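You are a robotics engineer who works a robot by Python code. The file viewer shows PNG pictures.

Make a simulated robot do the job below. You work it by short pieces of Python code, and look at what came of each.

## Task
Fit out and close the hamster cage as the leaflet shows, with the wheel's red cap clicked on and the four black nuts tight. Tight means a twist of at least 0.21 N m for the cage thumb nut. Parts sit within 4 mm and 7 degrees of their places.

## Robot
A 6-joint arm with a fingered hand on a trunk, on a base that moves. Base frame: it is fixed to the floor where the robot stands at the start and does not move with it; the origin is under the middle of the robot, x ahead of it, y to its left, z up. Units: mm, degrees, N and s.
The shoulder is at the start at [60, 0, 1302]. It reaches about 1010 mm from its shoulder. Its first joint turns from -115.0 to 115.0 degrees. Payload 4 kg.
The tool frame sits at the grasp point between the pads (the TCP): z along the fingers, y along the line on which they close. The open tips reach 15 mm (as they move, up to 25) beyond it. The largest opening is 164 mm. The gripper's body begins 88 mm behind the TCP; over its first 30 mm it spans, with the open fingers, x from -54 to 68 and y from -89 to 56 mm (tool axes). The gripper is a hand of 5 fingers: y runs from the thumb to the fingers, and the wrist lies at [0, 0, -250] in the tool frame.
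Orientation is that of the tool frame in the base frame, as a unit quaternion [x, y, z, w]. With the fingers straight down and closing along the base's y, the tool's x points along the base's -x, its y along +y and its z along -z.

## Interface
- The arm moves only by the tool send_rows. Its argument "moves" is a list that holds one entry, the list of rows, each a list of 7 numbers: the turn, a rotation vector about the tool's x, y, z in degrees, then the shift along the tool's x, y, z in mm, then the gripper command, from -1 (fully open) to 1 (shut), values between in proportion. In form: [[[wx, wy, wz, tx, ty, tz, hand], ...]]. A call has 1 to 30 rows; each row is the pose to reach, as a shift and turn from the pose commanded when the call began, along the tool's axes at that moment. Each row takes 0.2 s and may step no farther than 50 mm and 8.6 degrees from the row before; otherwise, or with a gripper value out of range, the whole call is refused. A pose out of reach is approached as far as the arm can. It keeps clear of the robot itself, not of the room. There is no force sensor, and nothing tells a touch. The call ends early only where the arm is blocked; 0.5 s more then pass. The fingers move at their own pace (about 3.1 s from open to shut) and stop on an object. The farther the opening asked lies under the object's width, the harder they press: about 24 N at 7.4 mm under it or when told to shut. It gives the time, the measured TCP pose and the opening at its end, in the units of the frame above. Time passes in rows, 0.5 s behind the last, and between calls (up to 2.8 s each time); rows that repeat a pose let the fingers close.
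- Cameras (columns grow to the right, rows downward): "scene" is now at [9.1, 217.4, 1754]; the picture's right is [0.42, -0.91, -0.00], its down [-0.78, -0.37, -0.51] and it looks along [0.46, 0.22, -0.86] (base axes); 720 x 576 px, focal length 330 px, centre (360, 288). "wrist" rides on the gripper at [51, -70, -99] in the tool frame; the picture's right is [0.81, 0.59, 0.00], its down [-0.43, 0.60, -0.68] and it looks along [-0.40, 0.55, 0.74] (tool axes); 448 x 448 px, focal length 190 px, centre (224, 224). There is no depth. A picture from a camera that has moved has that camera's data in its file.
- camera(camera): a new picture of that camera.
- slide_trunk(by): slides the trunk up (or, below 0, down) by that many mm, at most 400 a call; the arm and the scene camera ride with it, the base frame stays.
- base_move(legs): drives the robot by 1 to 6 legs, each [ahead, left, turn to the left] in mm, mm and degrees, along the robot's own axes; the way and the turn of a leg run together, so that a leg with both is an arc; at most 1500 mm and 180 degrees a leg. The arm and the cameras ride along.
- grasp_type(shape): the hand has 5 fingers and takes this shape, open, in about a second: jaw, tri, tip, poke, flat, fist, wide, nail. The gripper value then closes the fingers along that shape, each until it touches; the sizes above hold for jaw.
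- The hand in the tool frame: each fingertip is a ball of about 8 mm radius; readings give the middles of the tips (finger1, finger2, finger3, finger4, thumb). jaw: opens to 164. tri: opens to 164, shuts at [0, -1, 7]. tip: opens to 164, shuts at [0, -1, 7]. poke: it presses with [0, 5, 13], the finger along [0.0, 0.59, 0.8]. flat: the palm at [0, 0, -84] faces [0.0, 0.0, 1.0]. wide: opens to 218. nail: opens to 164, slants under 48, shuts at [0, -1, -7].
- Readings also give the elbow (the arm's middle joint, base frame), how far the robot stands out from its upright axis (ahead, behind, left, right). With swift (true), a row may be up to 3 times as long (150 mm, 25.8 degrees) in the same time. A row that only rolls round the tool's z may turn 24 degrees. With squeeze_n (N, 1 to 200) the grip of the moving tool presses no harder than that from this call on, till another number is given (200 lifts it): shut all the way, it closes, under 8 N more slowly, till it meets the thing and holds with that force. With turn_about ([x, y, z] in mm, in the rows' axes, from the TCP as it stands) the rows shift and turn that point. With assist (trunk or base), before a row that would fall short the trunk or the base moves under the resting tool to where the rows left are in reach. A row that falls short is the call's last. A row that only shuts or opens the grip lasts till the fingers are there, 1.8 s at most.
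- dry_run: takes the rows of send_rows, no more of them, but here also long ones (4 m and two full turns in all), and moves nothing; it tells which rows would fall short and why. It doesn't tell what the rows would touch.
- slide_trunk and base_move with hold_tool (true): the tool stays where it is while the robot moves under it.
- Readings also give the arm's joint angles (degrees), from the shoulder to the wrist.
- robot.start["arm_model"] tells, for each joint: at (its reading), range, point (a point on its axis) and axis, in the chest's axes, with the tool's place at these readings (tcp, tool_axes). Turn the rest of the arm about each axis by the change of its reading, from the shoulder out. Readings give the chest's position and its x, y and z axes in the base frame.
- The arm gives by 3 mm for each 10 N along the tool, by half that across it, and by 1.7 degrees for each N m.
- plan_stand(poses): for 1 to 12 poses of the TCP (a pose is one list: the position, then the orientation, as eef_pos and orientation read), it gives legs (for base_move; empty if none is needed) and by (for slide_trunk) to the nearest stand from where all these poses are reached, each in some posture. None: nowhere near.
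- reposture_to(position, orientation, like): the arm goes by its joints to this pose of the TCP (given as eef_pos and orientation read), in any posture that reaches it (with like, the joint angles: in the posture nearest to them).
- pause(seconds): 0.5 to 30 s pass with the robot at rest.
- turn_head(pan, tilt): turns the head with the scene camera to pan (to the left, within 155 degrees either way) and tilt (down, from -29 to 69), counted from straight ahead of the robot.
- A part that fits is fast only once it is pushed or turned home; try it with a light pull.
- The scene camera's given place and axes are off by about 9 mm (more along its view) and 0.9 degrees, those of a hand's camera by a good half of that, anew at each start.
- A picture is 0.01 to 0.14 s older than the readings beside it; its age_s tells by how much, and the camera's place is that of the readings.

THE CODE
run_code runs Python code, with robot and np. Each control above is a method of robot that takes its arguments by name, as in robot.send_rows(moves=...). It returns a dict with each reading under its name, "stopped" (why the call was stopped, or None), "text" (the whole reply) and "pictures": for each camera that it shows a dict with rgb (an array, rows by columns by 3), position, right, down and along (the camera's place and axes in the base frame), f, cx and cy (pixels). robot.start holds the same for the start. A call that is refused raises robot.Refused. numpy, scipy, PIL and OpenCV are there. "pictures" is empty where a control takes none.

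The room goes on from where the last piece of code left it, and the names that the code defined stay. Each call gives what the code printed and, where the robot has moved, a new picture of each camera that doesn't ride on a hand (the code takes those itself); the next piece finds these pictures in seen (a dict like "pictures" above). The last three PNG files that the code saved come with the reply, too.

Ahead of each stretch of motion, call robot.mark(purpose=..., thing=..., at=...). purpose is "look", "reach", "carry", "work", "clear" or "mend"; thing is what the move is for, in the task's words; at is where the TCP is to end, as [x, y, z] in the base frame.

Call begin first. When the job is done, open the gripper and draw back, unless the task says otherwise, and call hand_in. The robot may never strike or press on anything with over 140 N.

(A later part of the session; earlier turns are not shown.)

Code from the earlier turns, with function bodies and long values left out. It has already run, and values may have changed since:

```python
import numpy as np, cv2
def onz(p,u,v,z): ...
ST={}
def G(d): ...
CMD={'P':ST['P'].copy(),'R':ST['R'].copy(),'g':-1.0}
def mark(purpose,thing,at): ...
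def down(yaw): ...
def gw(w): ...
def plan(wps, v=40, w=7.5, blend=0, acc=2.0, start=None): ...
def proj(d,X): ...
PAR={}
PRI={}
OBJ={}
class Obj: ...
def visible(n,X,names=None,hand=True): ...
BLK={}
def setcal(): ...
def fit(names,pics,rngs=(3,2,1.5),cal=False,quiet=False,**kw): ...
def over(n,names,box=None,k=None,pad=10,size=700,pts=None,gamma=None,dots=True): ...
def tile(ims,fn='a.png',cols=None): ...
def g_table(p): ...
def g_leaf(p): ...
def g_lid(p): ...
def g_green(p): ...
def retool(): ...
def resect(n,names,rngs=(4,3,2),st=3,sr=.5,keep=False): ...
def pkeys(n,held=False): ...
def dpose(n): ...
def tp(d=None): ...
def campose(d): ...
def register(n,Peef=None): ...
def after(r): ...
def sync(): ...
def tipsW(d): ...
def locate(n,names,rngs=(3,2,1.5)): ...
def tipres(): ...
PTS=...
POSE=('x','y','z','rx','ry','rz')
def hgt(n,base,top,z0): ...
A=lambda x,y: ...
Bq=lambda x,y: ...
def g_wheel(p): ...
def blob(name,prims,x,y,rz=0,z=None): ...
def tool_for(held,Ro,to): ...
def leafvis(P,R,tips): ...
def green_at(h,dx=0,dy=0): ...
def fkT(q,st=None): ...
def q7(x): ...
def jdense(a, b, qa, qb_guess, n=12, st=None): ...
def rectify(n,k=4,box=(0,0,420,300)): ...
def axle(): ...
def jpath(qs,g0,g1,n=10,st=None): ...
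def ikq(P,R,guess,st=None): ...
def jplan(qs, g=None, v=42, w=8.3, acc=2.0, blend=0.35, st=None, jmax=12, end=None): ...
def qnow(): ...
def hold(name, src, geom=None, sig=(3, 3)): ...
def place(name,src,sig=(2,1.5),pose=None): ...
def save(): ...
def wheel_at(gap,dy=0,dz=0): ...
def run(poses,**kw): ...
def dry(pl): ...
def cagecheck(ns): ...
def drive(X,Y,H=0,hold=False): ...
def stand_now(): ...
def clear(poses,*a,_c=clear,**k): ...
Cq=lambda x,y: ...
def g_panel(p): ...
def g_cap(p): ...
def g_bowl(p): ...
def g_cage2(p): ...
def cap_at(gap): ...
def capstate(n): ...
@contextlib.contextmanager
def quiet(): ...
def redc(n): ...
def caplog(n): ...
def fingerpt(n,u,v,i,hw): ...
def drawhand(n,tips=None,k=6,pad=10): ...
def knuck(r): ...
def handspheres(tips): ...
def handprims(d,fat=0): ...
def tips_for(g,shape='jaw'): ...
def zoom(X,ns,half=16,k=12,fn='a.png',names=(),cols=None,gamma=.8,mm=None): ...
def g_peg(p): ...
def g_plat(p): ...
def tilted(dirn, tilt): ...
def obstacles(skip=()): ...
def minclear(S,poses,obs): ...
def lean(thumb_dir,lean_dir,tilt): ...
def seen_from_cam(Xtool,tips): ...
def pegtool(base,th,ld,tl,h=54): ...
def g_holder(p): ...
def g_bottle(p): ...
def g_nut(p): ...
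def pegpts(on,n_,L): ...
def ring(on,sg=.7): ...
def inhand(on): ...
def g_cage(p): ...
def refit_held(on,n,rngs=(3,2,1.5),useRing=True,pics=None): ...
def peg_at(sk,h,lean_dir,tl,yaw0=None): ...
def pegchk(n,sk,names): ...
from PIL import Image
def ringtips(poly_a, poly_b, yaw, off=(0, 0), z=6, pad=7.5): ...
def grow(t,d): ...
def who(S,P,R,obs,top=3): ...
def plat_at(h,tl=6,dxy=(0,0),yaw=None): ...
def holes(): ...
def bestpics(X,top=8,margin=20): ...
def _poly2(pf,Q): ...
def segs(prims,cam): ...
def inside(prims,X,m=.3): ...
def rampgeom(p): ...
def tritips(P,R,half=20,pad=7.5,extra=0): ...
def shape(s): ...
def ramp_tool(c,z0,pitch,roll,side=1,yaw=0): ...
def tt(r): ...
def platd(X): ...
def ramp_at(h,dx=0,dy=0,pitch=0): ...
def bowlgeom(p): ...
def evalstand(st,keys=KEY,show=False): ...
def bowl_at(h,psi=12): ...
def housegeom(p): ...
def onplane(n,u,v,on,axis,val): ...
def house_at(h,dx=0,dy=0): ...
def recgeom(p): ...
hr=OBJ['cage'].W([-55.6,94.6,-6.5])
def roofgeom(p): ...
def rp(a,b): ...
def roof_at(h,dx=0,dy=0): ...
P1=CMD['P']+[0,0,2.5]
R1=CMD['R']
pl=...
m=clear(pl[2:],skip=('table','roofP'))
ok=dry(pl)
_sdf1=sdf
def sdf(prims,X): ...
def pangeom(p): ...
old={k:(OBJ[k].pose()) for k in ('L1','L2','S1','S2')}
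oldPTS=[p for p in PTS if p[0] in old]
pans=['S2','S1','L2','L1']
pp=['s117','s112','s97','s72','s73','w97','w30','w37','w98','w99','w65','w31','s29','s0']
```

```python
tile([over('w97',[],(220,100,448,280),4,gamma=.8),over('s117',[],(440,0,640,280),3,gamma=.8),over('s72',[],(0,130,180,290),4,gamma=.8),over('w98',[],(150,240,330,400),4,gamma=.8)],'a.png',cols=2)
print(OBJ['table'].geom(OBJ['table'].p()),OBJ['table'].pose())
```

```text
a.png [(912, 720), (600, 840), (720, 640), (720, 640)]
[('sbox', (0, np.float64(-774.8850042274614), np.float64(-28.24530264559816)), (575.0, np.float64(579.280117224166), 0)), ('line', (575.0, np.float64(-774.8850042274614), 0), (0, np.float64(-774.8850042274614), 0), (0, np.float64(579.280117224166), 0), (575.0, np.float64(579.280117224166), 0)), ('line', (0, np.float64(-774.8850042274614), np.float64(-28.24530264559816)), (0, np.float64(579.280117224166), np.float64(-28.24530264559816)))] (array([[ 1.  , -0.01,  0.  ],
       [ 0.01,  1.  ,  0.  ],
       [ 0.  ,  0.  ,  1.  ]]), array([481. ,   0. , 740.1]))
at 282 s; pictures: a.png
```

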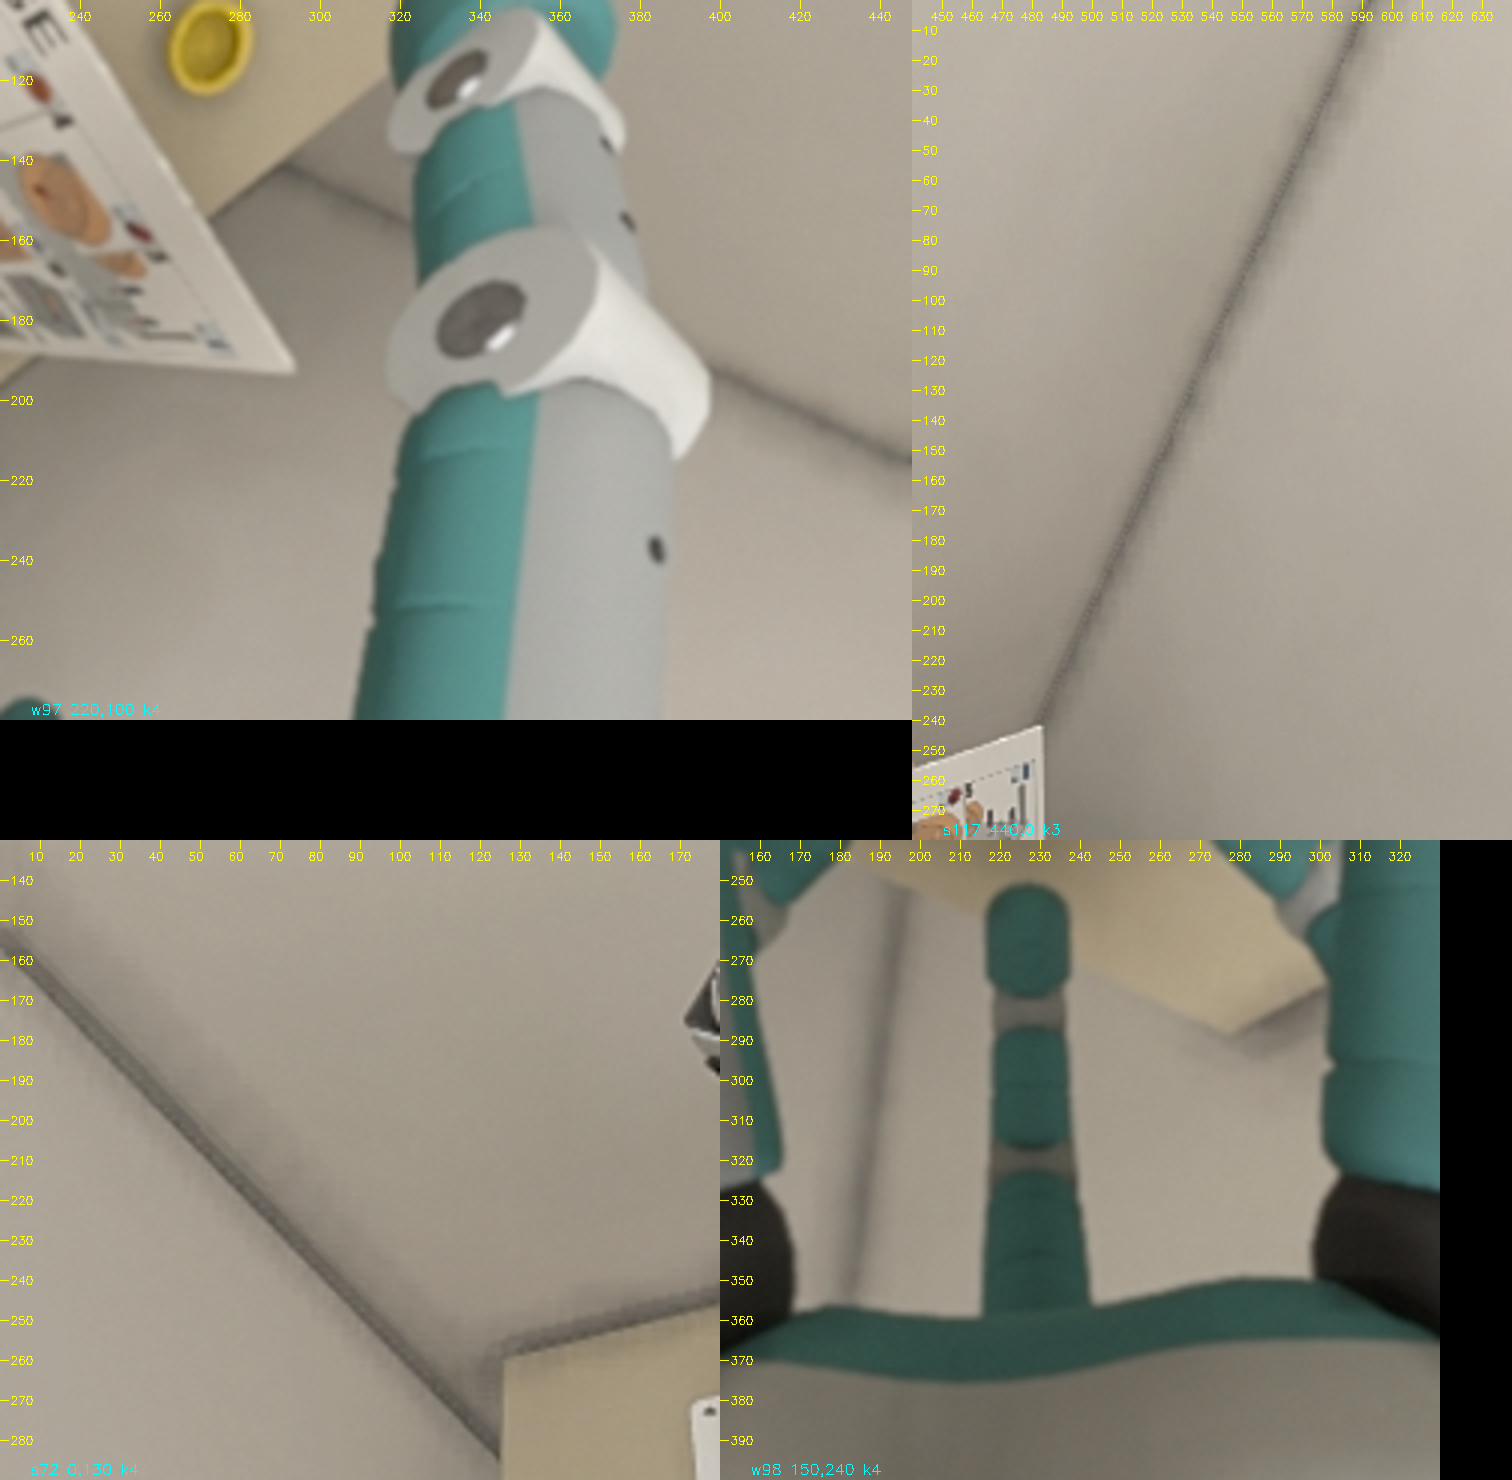

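```python
def vline(obs):
    A=[];b=[]
    for n_,u,v in obs:
        c=campose(G(n_))[0];d=onz(n_,u,v,c[2]-100)-c;d=d[:2]/np.linalg.norm(d[:2]);nr=np.array([-d[1],d[0]]);A.append(nr);b.append(nr@c[:2])
    A=np.array(A);b=np.array(b);x=np.linalg.lstsq(A,b,rcond=None)[0];return x,A@x-b
print('right corner',vline([('w97',293,141.5),('w97',448,215.5),('w97',400,193),('s117',592,0),('s117',484,238),('s117',532,133),('w98',194.5,258),('w98',188,300),('s72',690,0),('s72',575,145)]))
print('right corner',vline([('w97',293,141.5),('w97',448,215.5),('w97',400,193),('s117',592,0),('s117',484,238),('s117',532,133),('w98',194.5,258),('w98',188,300)]))
print('table back corners',onz('w98',278,288.5,740.1),onz('s72',125.5,259.5,740.1))
tile([over('s117',[],(0,320,100,400),8,gamma=.8),over('s72',[],(560,0,720,160),5,gamma=.8),over('w73',[],(200,100,448,260),4,gamma=.8)],'a.png',cols=2)
```

```text
right corner (array([ 1068.72, -1086.69]), array([  2.81,   3.01,   4.04,   5.84,   8.51,   7.95,   5.54,   7.84,  11.49, -56.8 ]))
right corner (array([ 1070.14, -1099.23]), array([-2.37, -2.17, -1.12, -1.13,  1.56,  1.  ,  0.95,  3.3 ]))
table back corners [1060.49 -766.44  740.1 ] [1041.26  589.13  740.1 ]
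a.png [(800, 640), (800, 800), (992, 640)]
at 282 s; pictures: a.png
```

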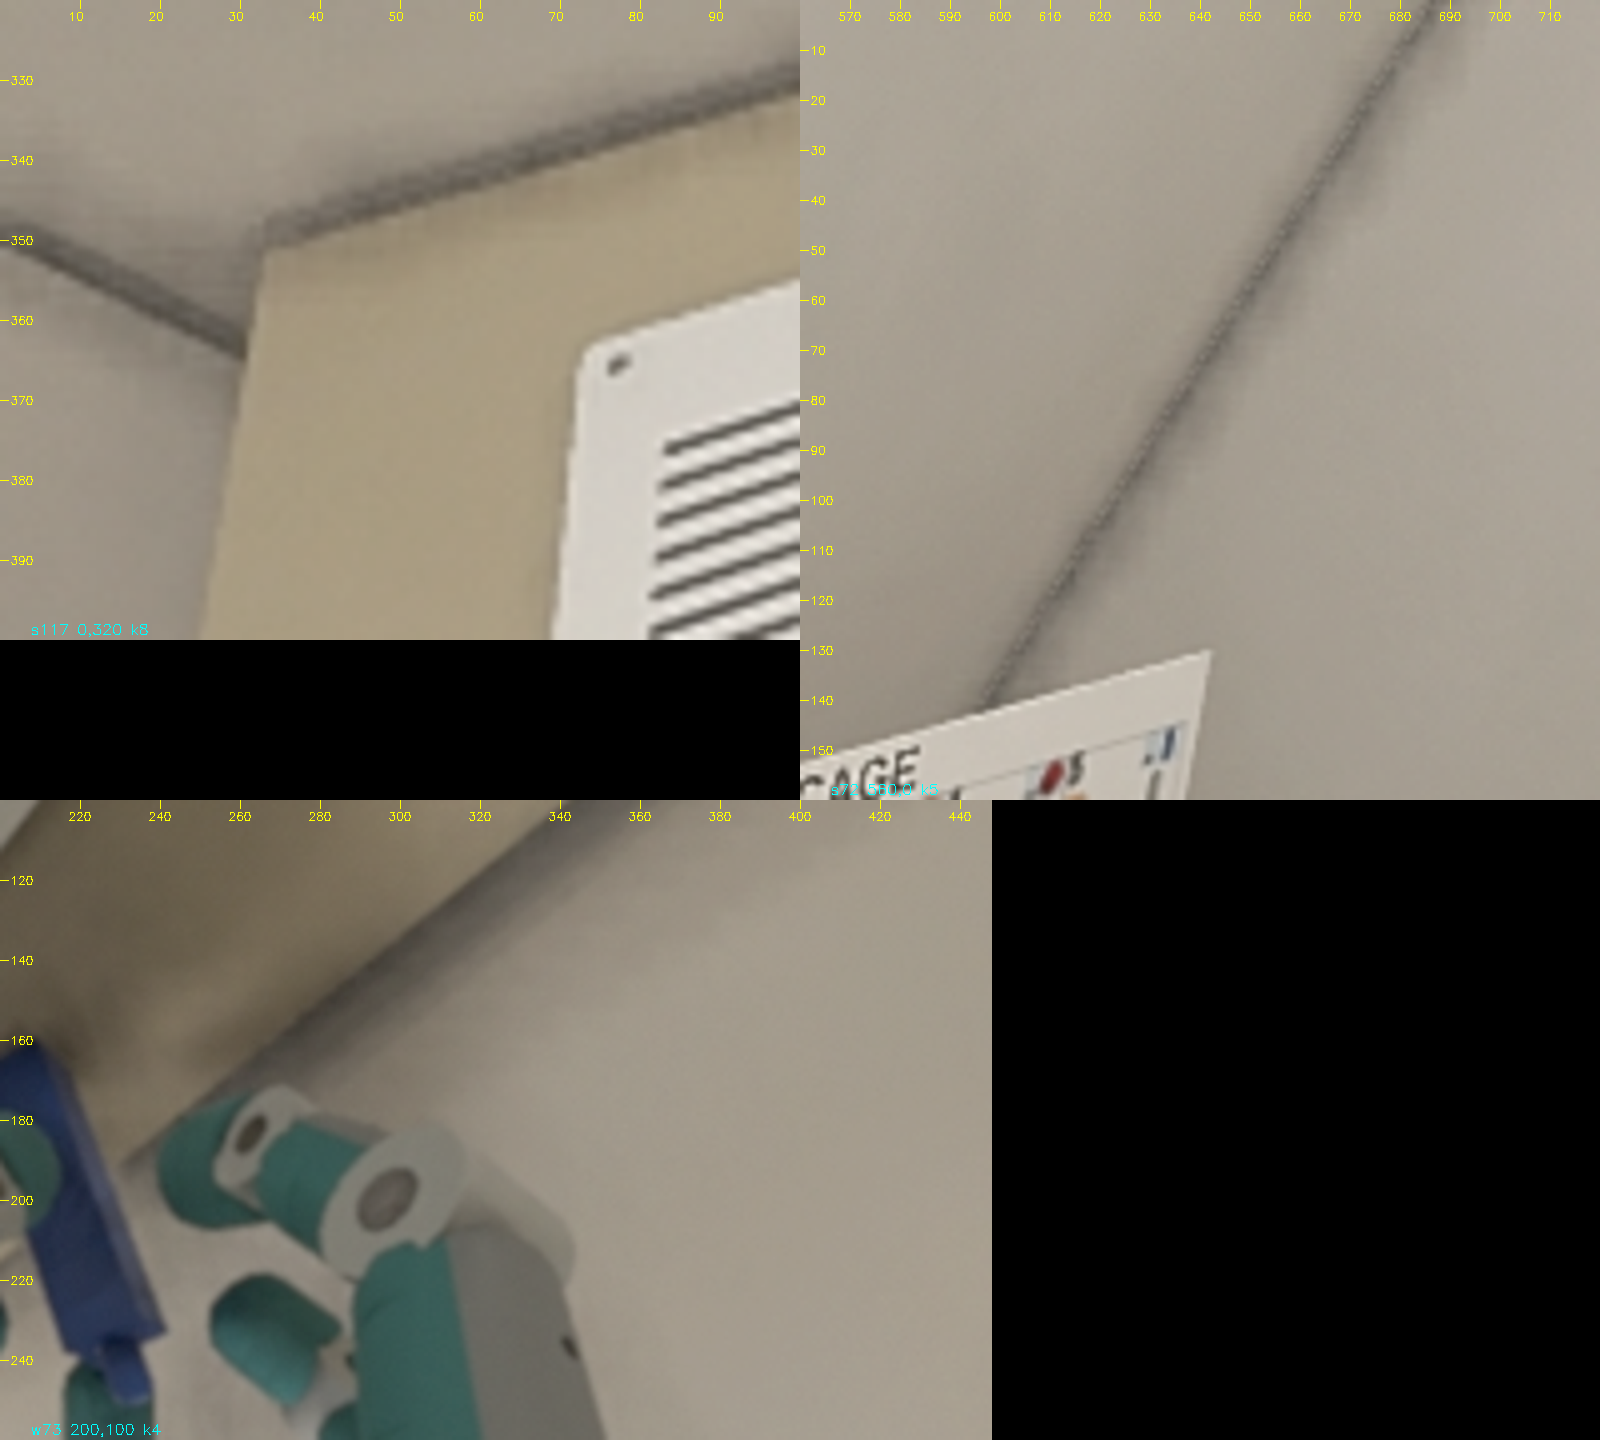

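```python
PAR['wall.x']=1061.5+(-490)*0.014;PAR['wall.rz']=0.8
print({k:round(float(PAR[v]),2) for k,v in OBJ['cage'].keys.items()});print(OBJ['studs'].geom(OBJ['studs'].p()),OBJ['studs'].pose())
def seenpics(X,top=6):
    out=[]
    for s,k,u,c in bestpics(X,300,12):
        if k[0]=='w' and c[2]>X[2]+15 and visible(k,np.array([X+[0,0,1.5]]))[0]: out.append((s,k))
        if len(out)>=top: break
    return out
for sx in (-1,1):
    for sy in (-1,1):
        X=OBJ['cage'].W([sx*98,sy*156,170]);print(sx,sy,seenpics(X,8))
```

```text
{'x': 641.91, 'y': -75.34, 'z': 761.48, 'rx': 0.0, 'ry': 0.0, 'rz': 0.81, 'zt': 740.1, 'a': 118.93, 'b': 168.78, 'po_x': 113.21, 'pi_x': 92.03, 'po_y': 163.46, 'pi_y': 142.04, 'h': 169.17, 'px': 57.36, 'p1y': -30.74, 'p2y': -128.93, 'ph': 9.5, 'r0': -92.35, 'r1': 17.95, 'ry0': -136.59, 'ry1': -93.44, 'h0': -86.57, 'h1': -25.76, 'hy0': 57.88, 'hy1': 126.95, 'sx': 85.03, 'sy': 75.14, 'ca': 10.79, 'cb': 15.81, 'ch': 11.54, 'sa': 5.8, 'sb': 10.7}
[('scyl', (-108, -156, 170), (-108, -156, 190), 4), ('scyl', (-108, 156, 170), (-108, 156, 190), 4), ('scyl', (108, -156, 170), (108, -156, 190), 4), ('scyl', (108, 156, 170), (108, 156, 190), 4)] (array([[ 1.  , -0.01,  0.  ],
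       [ 0.01,  1.  ,  0.  ],
       [ 0.  ,  0.  ,  1.  ]]), array([643.51, -74.94, 760.57]))
-1 -1 [(1.73, 'w60'), (1.27, 'w8'), (0.83, 'w94'), (0.8, 'w38'), (0.43, 'w0')]
-1 1 [(3.21, 'w115'), (1.45, 'w111'), (0.5, 'w1')]
1 -1 [(1.03, 'w94'), (0.98, 'w61'), (0.9, 'w60'), (0.85, 'w104'), (0.5, 'w95'), (0.33, 'w0')]
1 1 [(1.05, 'w22'), (1.01, 'w9'), (0.81, 'w28'), (0.6, 'w87'), (0.53, 'w8'), (0.41, 'w38')]
at 282 s; pictures: none, as the robot has not moved
```

```python
ims=[]
for (sx,sy,k) in ((-1,1,'w115'),(-1,1,'w111'),(-1,-1,'w60'),(-1,-1,'w8'),(1,-1,'w94'),(1,-1,'w104'),(1,1,'w22'),(1,1,'w9')):
    X=OBJ['cage'].W([sx*103,sy*153,172]);u=proj(k,X);h=max(10,27*G(k)['f']/((X-campose(G(k))[0])@campose(G(k))[1][:,2]))
    ims.append(over(k,[],(u[0]-h,u[1]-h,u[0]+h,u[1]+h),max(1,int(245/h)),gamma=.8))
tile(ims,'a.png',cols=4)
```

```text
a.png [(376, 376), (468, 462), (396, 392), (426, 426), (456, 456), (460, 460), (456, 448), (477, 486)]
at 282 s; pictures: a.png
```

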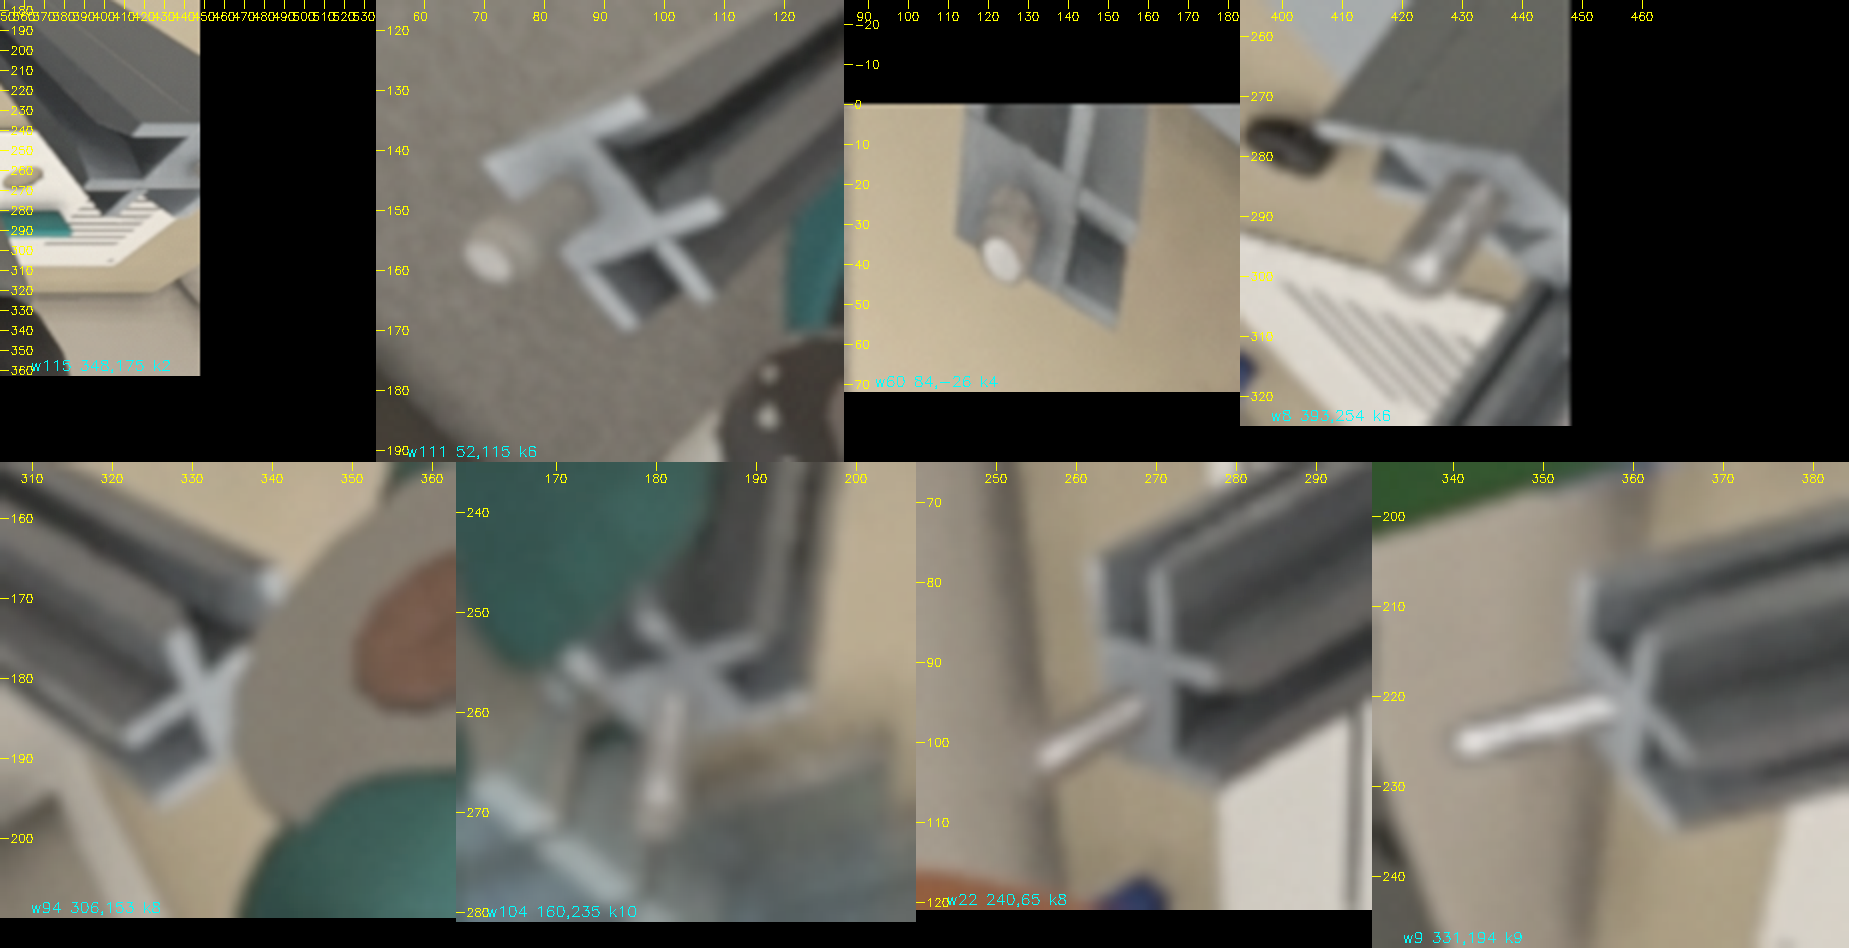

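```python
def topsgeom(p):
    G_=[];ox,oy,c,f,fw,h=p.ox,p.oy,p.c,p.f,p.fw,p.h
    pts=[(ox,oy),(ox-c-f,oy),(ox-c-f,oy-fw),(ox-p.d,oy-fw),(ox-p.d,oy-c+fw),(ox-c-f,oy-c+fw),(ox-c-f,oy-c),(ox-c,oy-c),(ox-c,oy-c-f),(ox-c+fw,oy-c-f),(ox-c+fw,oy-p.d),(ox-fw,oy-p.d),(ox-fw,oy-c-f),(ox,oy-c-f),(ox,oy)]
    for sx in (-1,1):
        for sy in (-1,1):
            G_.append(('line',*[(sx*u,sy*v,h) for u,v in pts]))
            G_.append(('sil',(sx*(ox-c/2),sy*(oy-c/2),h+1),(sx*(ox-c/2),sy*(oy-c/2),h+p.sl-3),p.sr))
            G_.append(('circ',(sx*(ox-c/2),sy*(oy-c/2),h+p.sl),(0,0,1),p.st))
            G_.append(('scyl',(sx*(ox-c/2),sy*(oy-c/2),h),(sx*(ox-c/2),sy*(oy-c/2),h+p.sl-.5),p.sr-.3))
    return G_
Obj('tops',topsgeom,dict(ox=(113.2,1),oy=(163.5,1),c=(12.5,1),d=(12.5,1),f=(8.7,1),fw=(2,.5),h=(169.8,1.5),sl=(20,3),sr=(3.2,.5),st=(2,.5)),parent='cage',pics=[0,999])
OBJ['studs'].pics=[-2,-1]
TP=['w111','w115','w60','w94','w104','w22','w9','w8']
for k in TP: locate(k,['cage'])
def showtops(fn='a.png'):
    ims=[]
    for (sx,sy,k) in ((-1,1,'w115'),(-1,1,'w111'),(-1,-1,'w60'),(-1,-1,'w8'),(1,-1,'w94'),(1,-1,'w104'),(1,1,'w22'),(1,1,'w9')):
        X=OBJ['cage'].W([sx*103,sy*153,172]);u=proj(k,X);h=max(10,27*G(k)['f']/((X-campose(G(k))[0])@campose(G(k))[1][:,2]))
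        ims.append(over(k,['tops'],(u[0]-h,u[1]-h,u[0]+h,u[1]+h),max(1,int(245/h)),gamma=.8))
    tile(ims,fn,cols=4)
showtops()
```

```text
w111 dp [ 0.08  0.52 -0.58  0.08  0.04  0.01] sd [0.22 0.08 0.19] {'cage': (255, 0.23)} tool [613.54   5.35 962.59]
w115 dp [ 0.11 -0.4  -1.62 -0.02  0.05  0.02] sd [0.07 0.14 0.11] {'cage': (304, 0.23)} tool [586.19  16.53 861.73]
w60 dp [-0.47  0.13 -1.41 -0.13  0.03 -0.08] sd [0.11 0.15 0.29] {'cage': (191, 0.17)} tool [ 620.68 -281.34 1019.88]
w94 dp [-1.23  0.95  0.8   0.01  0.    0.07] sd [0.17 0.21 0.2 ] {'cage': (265, 0.53)} tool [ 650.67 -170.92  970.26]
w104 dp [-1.32 -1.1  -0.16  0.03 -0.01  0.06] sd [0.14 0.17 0.23] {'cage': (215, 0.31)} tool [ 693.1  -146.69  970.6 ]
w22 dp [ 0.5  -0.85  0.7  -0.04 -0.03 -0.02] sd [0.39 0.27 0.36] {'cage': (102, 0.28)} tool [ 658.94  108.46 1042.93]
w9 dp [-0.47  0.65  0.3   0.02  0.01  0.01] sd [0.36 0.43 0.28] {'cage': (59, 0.06)} tool [ 707.11    4.06 1048.53]
w8 dp [-0.58  0.08 -1.16 -0.   -0.06  0.05] sd [0.25 0.26 0.2 ] {'cage': (204, 0.15)} tool [ 556.41 -370.13 1009.46]
a.png [(378, 378), (468, 462), (396, 396), (426, 426), (456, 456), (460, 460), (456, 448), (486, 486)]
at 282 s; pictures: a.png
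```

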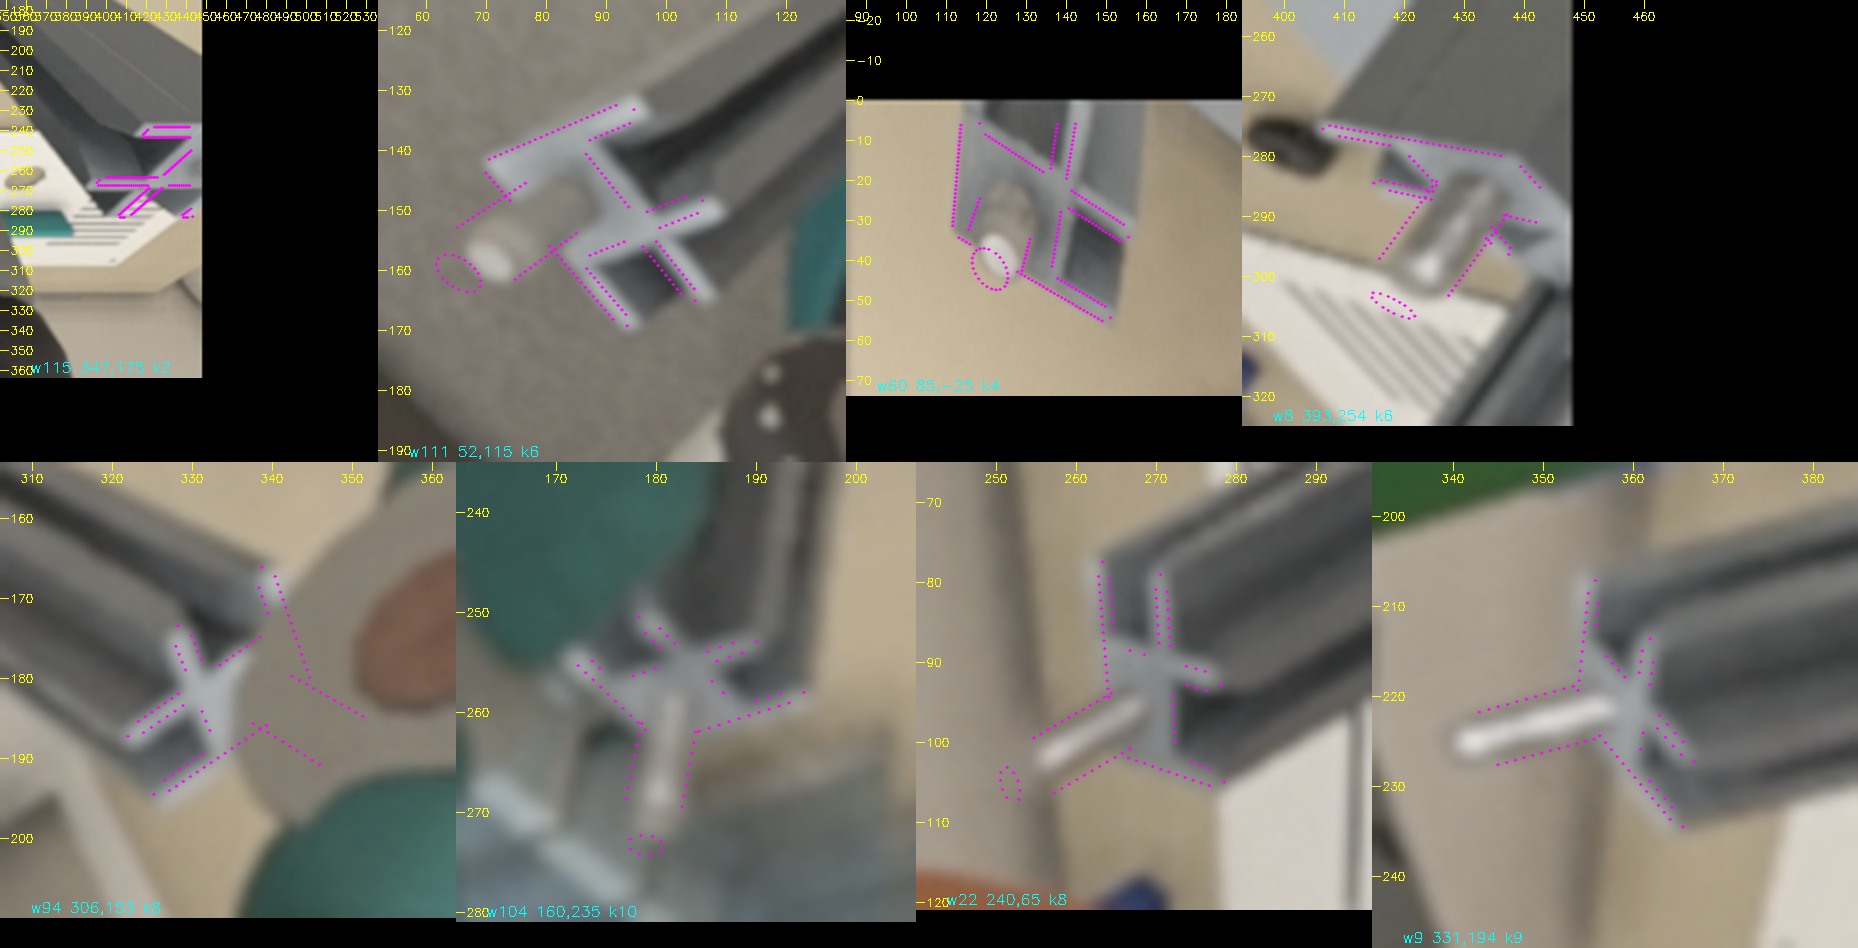

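```python
for k,v in dict(c=13,d=12.5,f=9,sl=16.5,h=169.2,fw=2.2).items(): PAR['tops.'+k]=PRI['tops.'+k]=v
fit(['tops','cage'],TP,(2,1.5,1.2,1),frozen=['cage'],pp=TP)
showtops()
```

```text
tops {'ox': '113.44+-0.05', 'oy': '163.64+-0.06', 'c': '14.07+-0.05', 'd': '14.09+-0.05', 'f': '7.89+-0.08', 'fw': '2.45+-0.04', 'h': '169.51+-0.06', 'sl': '16.86+-0.13', 'sr': '2.85+-0.05', 'st': '1.97+-0.06'}
tops     {'w111': (92, 0.16), 'w115': (70, 0.18), 'w60': (96, 0.22), 'w94': (35, 0.36), 'w104': (20, 0.39), 'w22': (29, 0.51), 'w9': (26, 0.5), 'w8': (50, 0.18)}
cage     {'w111': (254, 0.31), 'w115': (292, 0.23), 'w60': (183, 0.26), 'w94': (239, 0.44), 'w104': (199, 0.28), 'w22': (98, 0.27), 'w9': (57, 0.08), 'w8': (201, 0.19)}
a.png [(378, 378), (468, 468), (396, 392), (432, 426), (456, 456), (460, 460), (448, 456), (486, 477)]
at 282 s; pictures: a.png
```

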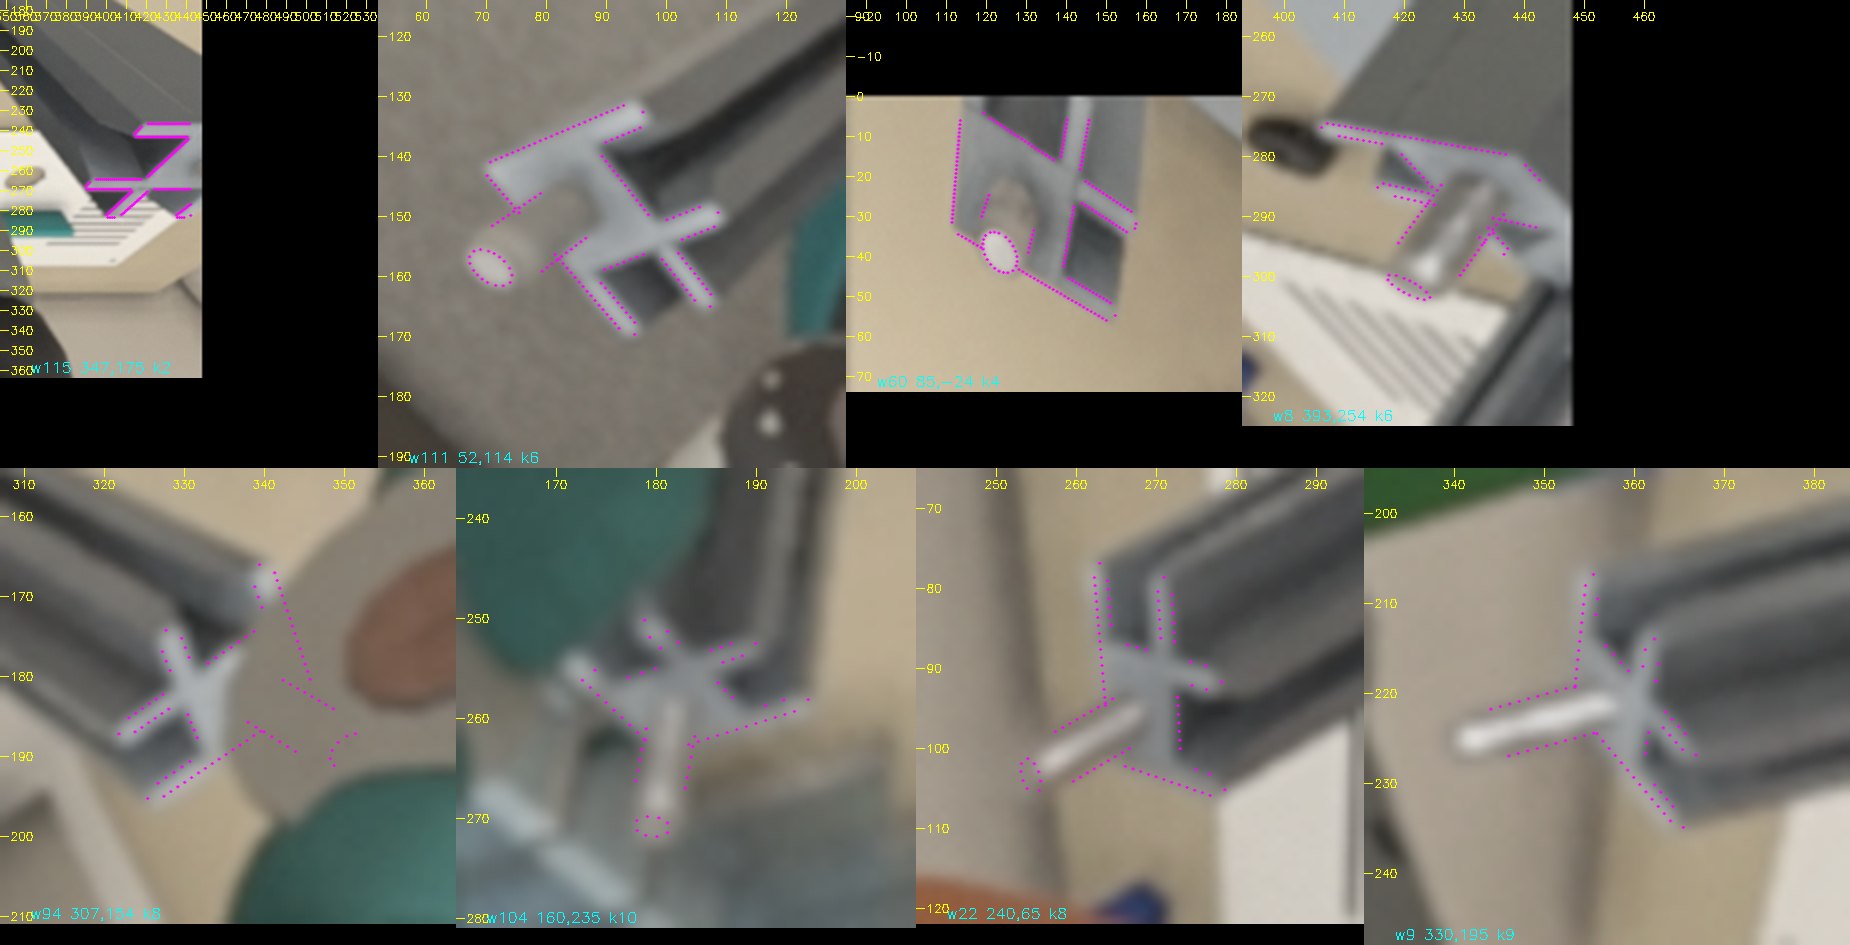

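```python
P1=CMD['P']+[0.7,-0.7,2.5];R1=CMD['R']
pl=[(P1,R1,gw(23)),(P1,R1,gw(30)),(P1+[0,0,1],R1,gw(31))]
pl+=plan([(P1+[1,-1.5,25],R1,gw(31),.6),(P1+[10,-14,90],R1,gw(32)),(P1+[45,-50,165],down(25),gw(34))],v=44,start=pl[-1],blend=.6)
m=clear(pl[2:],skip=('table','roofP'));ok=dry(pl)
if ok and m>3:
    mark('clear','purple roof',pl[-1][0])
    n=run(pl);OBJ['roofP'].pics=[n,999]
    locate(n,['cage']);locate('s%d'%n,['cage']);fit(['houseP','roofP'],['w%d'%n,'s%d'%n],(2,1.5),only=POSE)
    print(OBJ['houseP'].W([0,0,0])-hr,OBJ['roofP'].W([0,0,7.9])-OBJ['houseP'].W([0,0,55.3]),OBJ['roofP'].pose()[0])
    zoom(OBJ['roofP'].W([0,0,0]),['w%d'%n,'s%d'%n],half=50,k=8,mm=80,names=['roofP','houseP'])
save()
```

```text
clear: cage/k1 5.0@0, cage/f1 6.0@0, cage/palm 11.3@0, wheelP/k3 12.2@2, wheelP/f3 13.2@2, houseP/f2 19.4@0, houseP/f3 19.5@0, houseP/f1 20.6@0, houseP/f4 20.7@0, tops/palm 21.3@0, houseP/th 21.4@0, tops/k1 22.6@2, tops/f1 24.4@2.5
dry: ['every row is in reach']
pic 118 t 284.7 stopped None P [ 631.26  -30.2  1007.6 ] err [3.04 2.25 0.17] rot err [ 0.13  0.11 -0.17] w 32.3 q [-44.2  20.1   0.  124.3   0.1  35.5  19.2] chest [ 265.51 -326.31 1246.5 ]
w118 dp [ 0.02 -0.02  0.45 -0.04  0.1  -0.01] sd [0.15 0.24 0.26] {'cage': (197, 0.23)} tool [ 631.27  -30.23 1008.05]
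s118 dp [ 0.1  -0.18  0.22  0.    0.   -0.03] sd [0.62 0.64 0.73] {'cage': (142, 0.17)} tool [ 631.27  -30.23 1008.05]
houseP {'x': '584.96+-1.32', 'y': '19.69+-1.07', 'z': '754.41+-1.97', 'rx': '0.22+-1.09', 'ry': '0.17+-1.32', 'rz': '0.15+-1.24', 'a': np.float64(34.8), 'b': np.float64(28.8), 'h': np.float64(55.37), 't': np.float64(3.73)}
houseP     {'s118': (6, 0.11)}
roofP {'x': '585.29+-0.23', 'y': '22.56+-0.31', 'z': '809.45+-1.22', 'rx': '-1.11+-0.92', 'ry': '1.19+-1.06', 'rz': '-0.65+-0.32', 'a': np.float64(33.93), 'b': np.float64(39.9), 'h': np.float64(27.12), 'z0': np.float64(7.95), 'e': np.float64(1.94), 'k': np.float64(7.8), 'k2': np.float64(7.34), 'hk': np.float64(44.36)}
roofP     {'w118': (66, 0.16), 's118': (51, 0.57)}
[-0.02  1.22 -0.57] [0.43 3.21 7.64] [[ 1.   -0.01  0.02]
 [ 0.01  1.   -0.  ]
 [-0.02  0.    1.  ]]
a.png [(726, 732), (768, 756)]
at 285 s; pictures: scene, a.png
```

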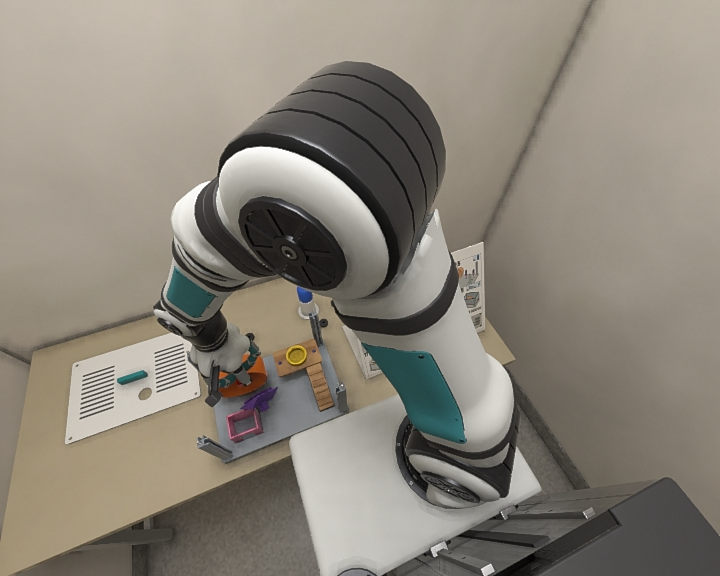

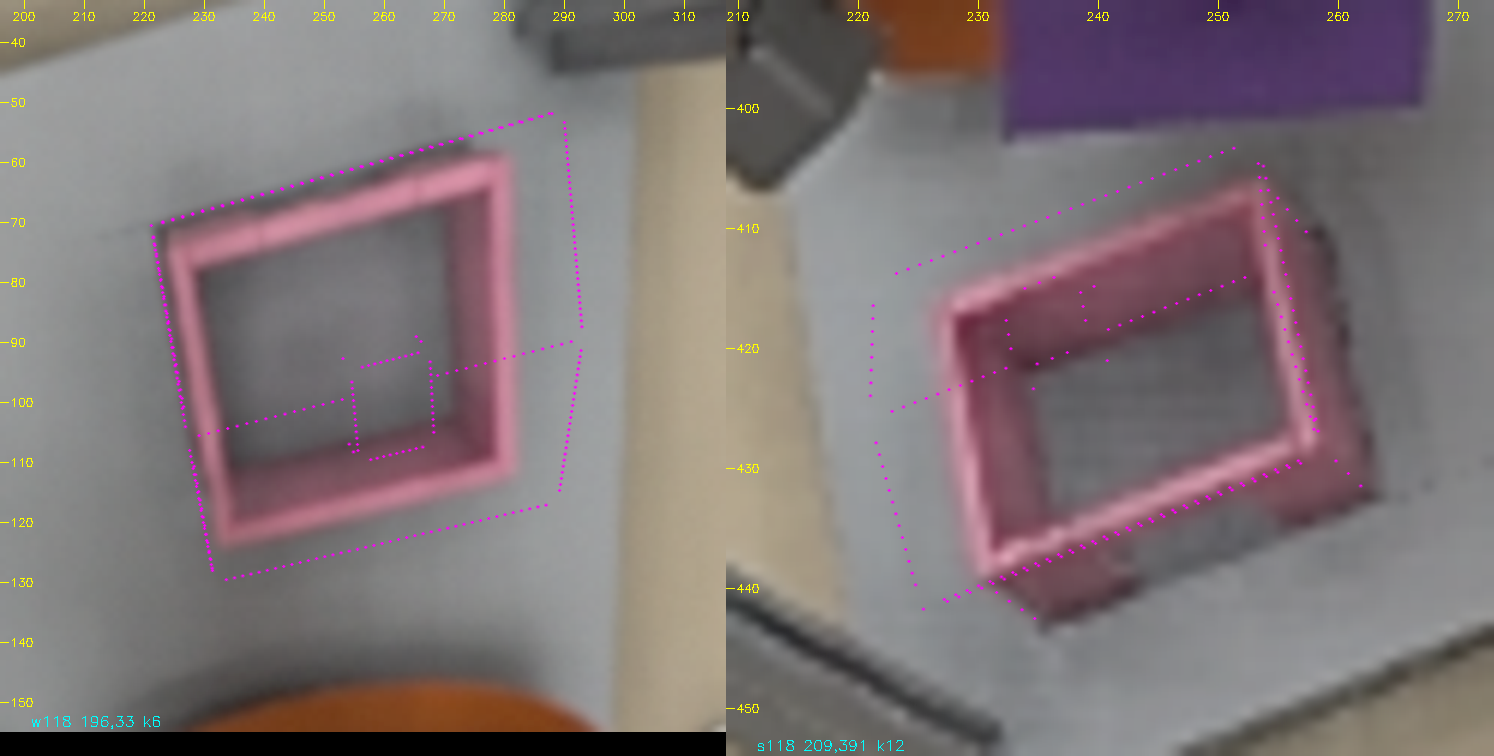

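```python
print(ST['tips'])
w=robot.camera(camera='wrist')['pictures']['wrist']['rgb'];s=robot.camera(camera='scene')['pictures']['scene']['rgb']
tile([np.array(Image.fromarray(G('w118')['rgb']).resize((800,800),Image.BICUBIC)),np.array(Image.fromarray(w).resize((800,800),Image.BICUBIC)),np.array(Image.fromarray(G('s118')['rgb'][330:470,180:320]).resize((800,800),Image.BICUBIC)),np.array(Image.fromarray(s[330:470,180:320]).resize((800,800),Image.BICUBIC))],'a.png',cols=2)
```

```text
[[ 15.9  -5.    3.6]
 [  8.1  12.9   1.7]
 [-10.2  13.8   2.1]
 [-15.7  -6.3   3.4]
 [  0.1 -18.2   3.9]]
a.png [(800, 800), (800, 800), (800, 800), (800, 800)]
at 287 s; pictures: a.png
```

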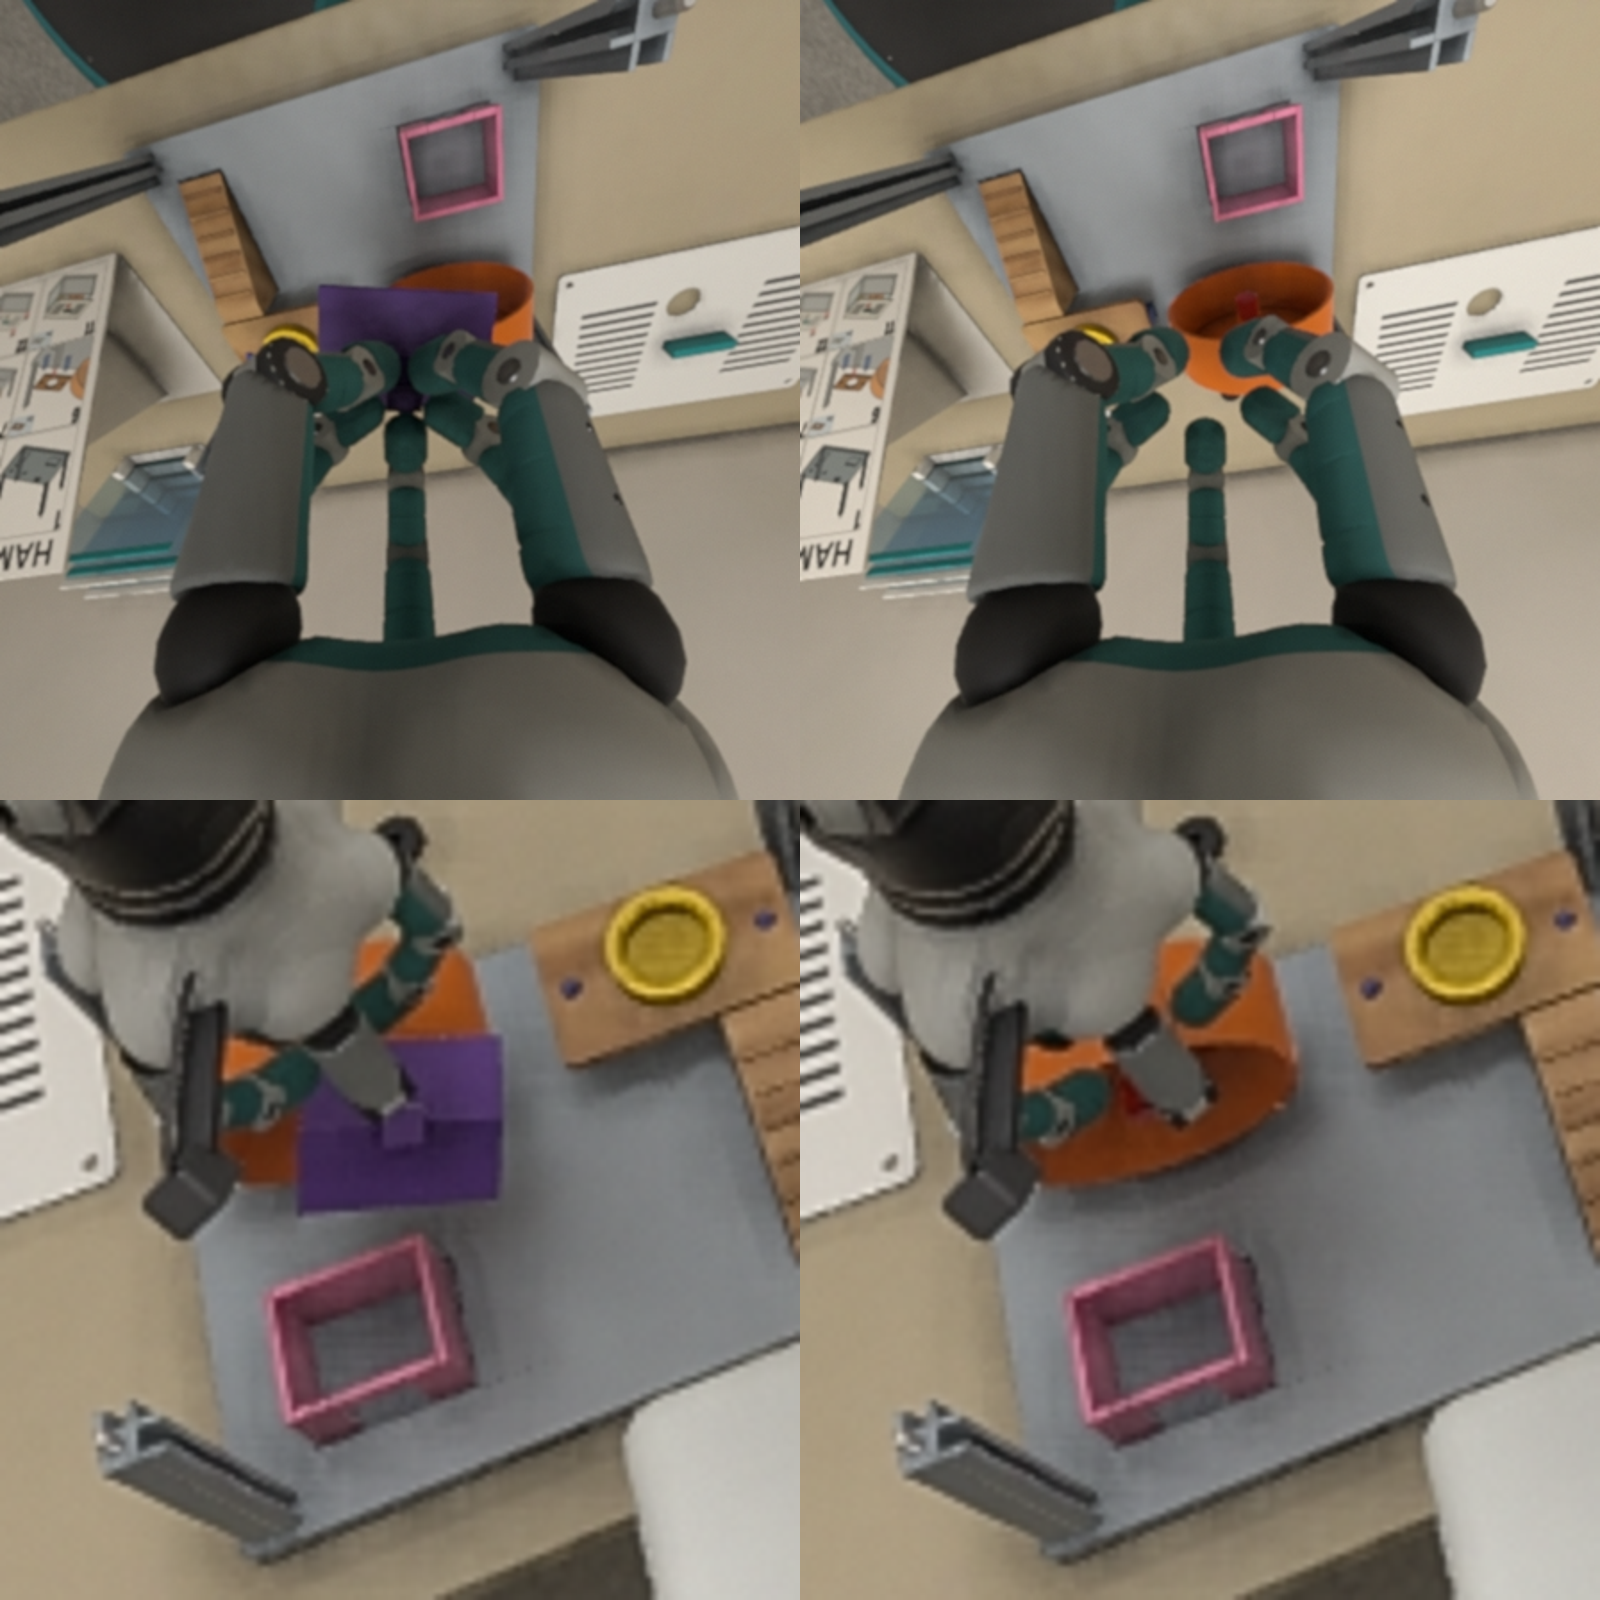

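```python
s=robot.camera(camera='scene')['pictures']['scene']['rgb']
import cv2
def purple(img):
    hsv=cv2.cvtColor(img,cv2.COLOR_RGB2HSV);m=(hsv[...,0]>125)&(hsv[...,0]<148)&(hsv[...,1]>70)&(hsv[...,2]>25)
    n_,lab,st,cen=cv2.connectedComponentsWithStats(m.astype(np.uint8));return [(int(st[i,4]),np.round(cen[i]).tolist()) for i in range(1,n_) if st[i,4]>3]
print(purple(s),purple(w))
Image.fromarray(s).resize((1440,1152),Image.BICUBIC).save('a.png')
```

```text
[] []
at 287 s; pictures: a.png
```

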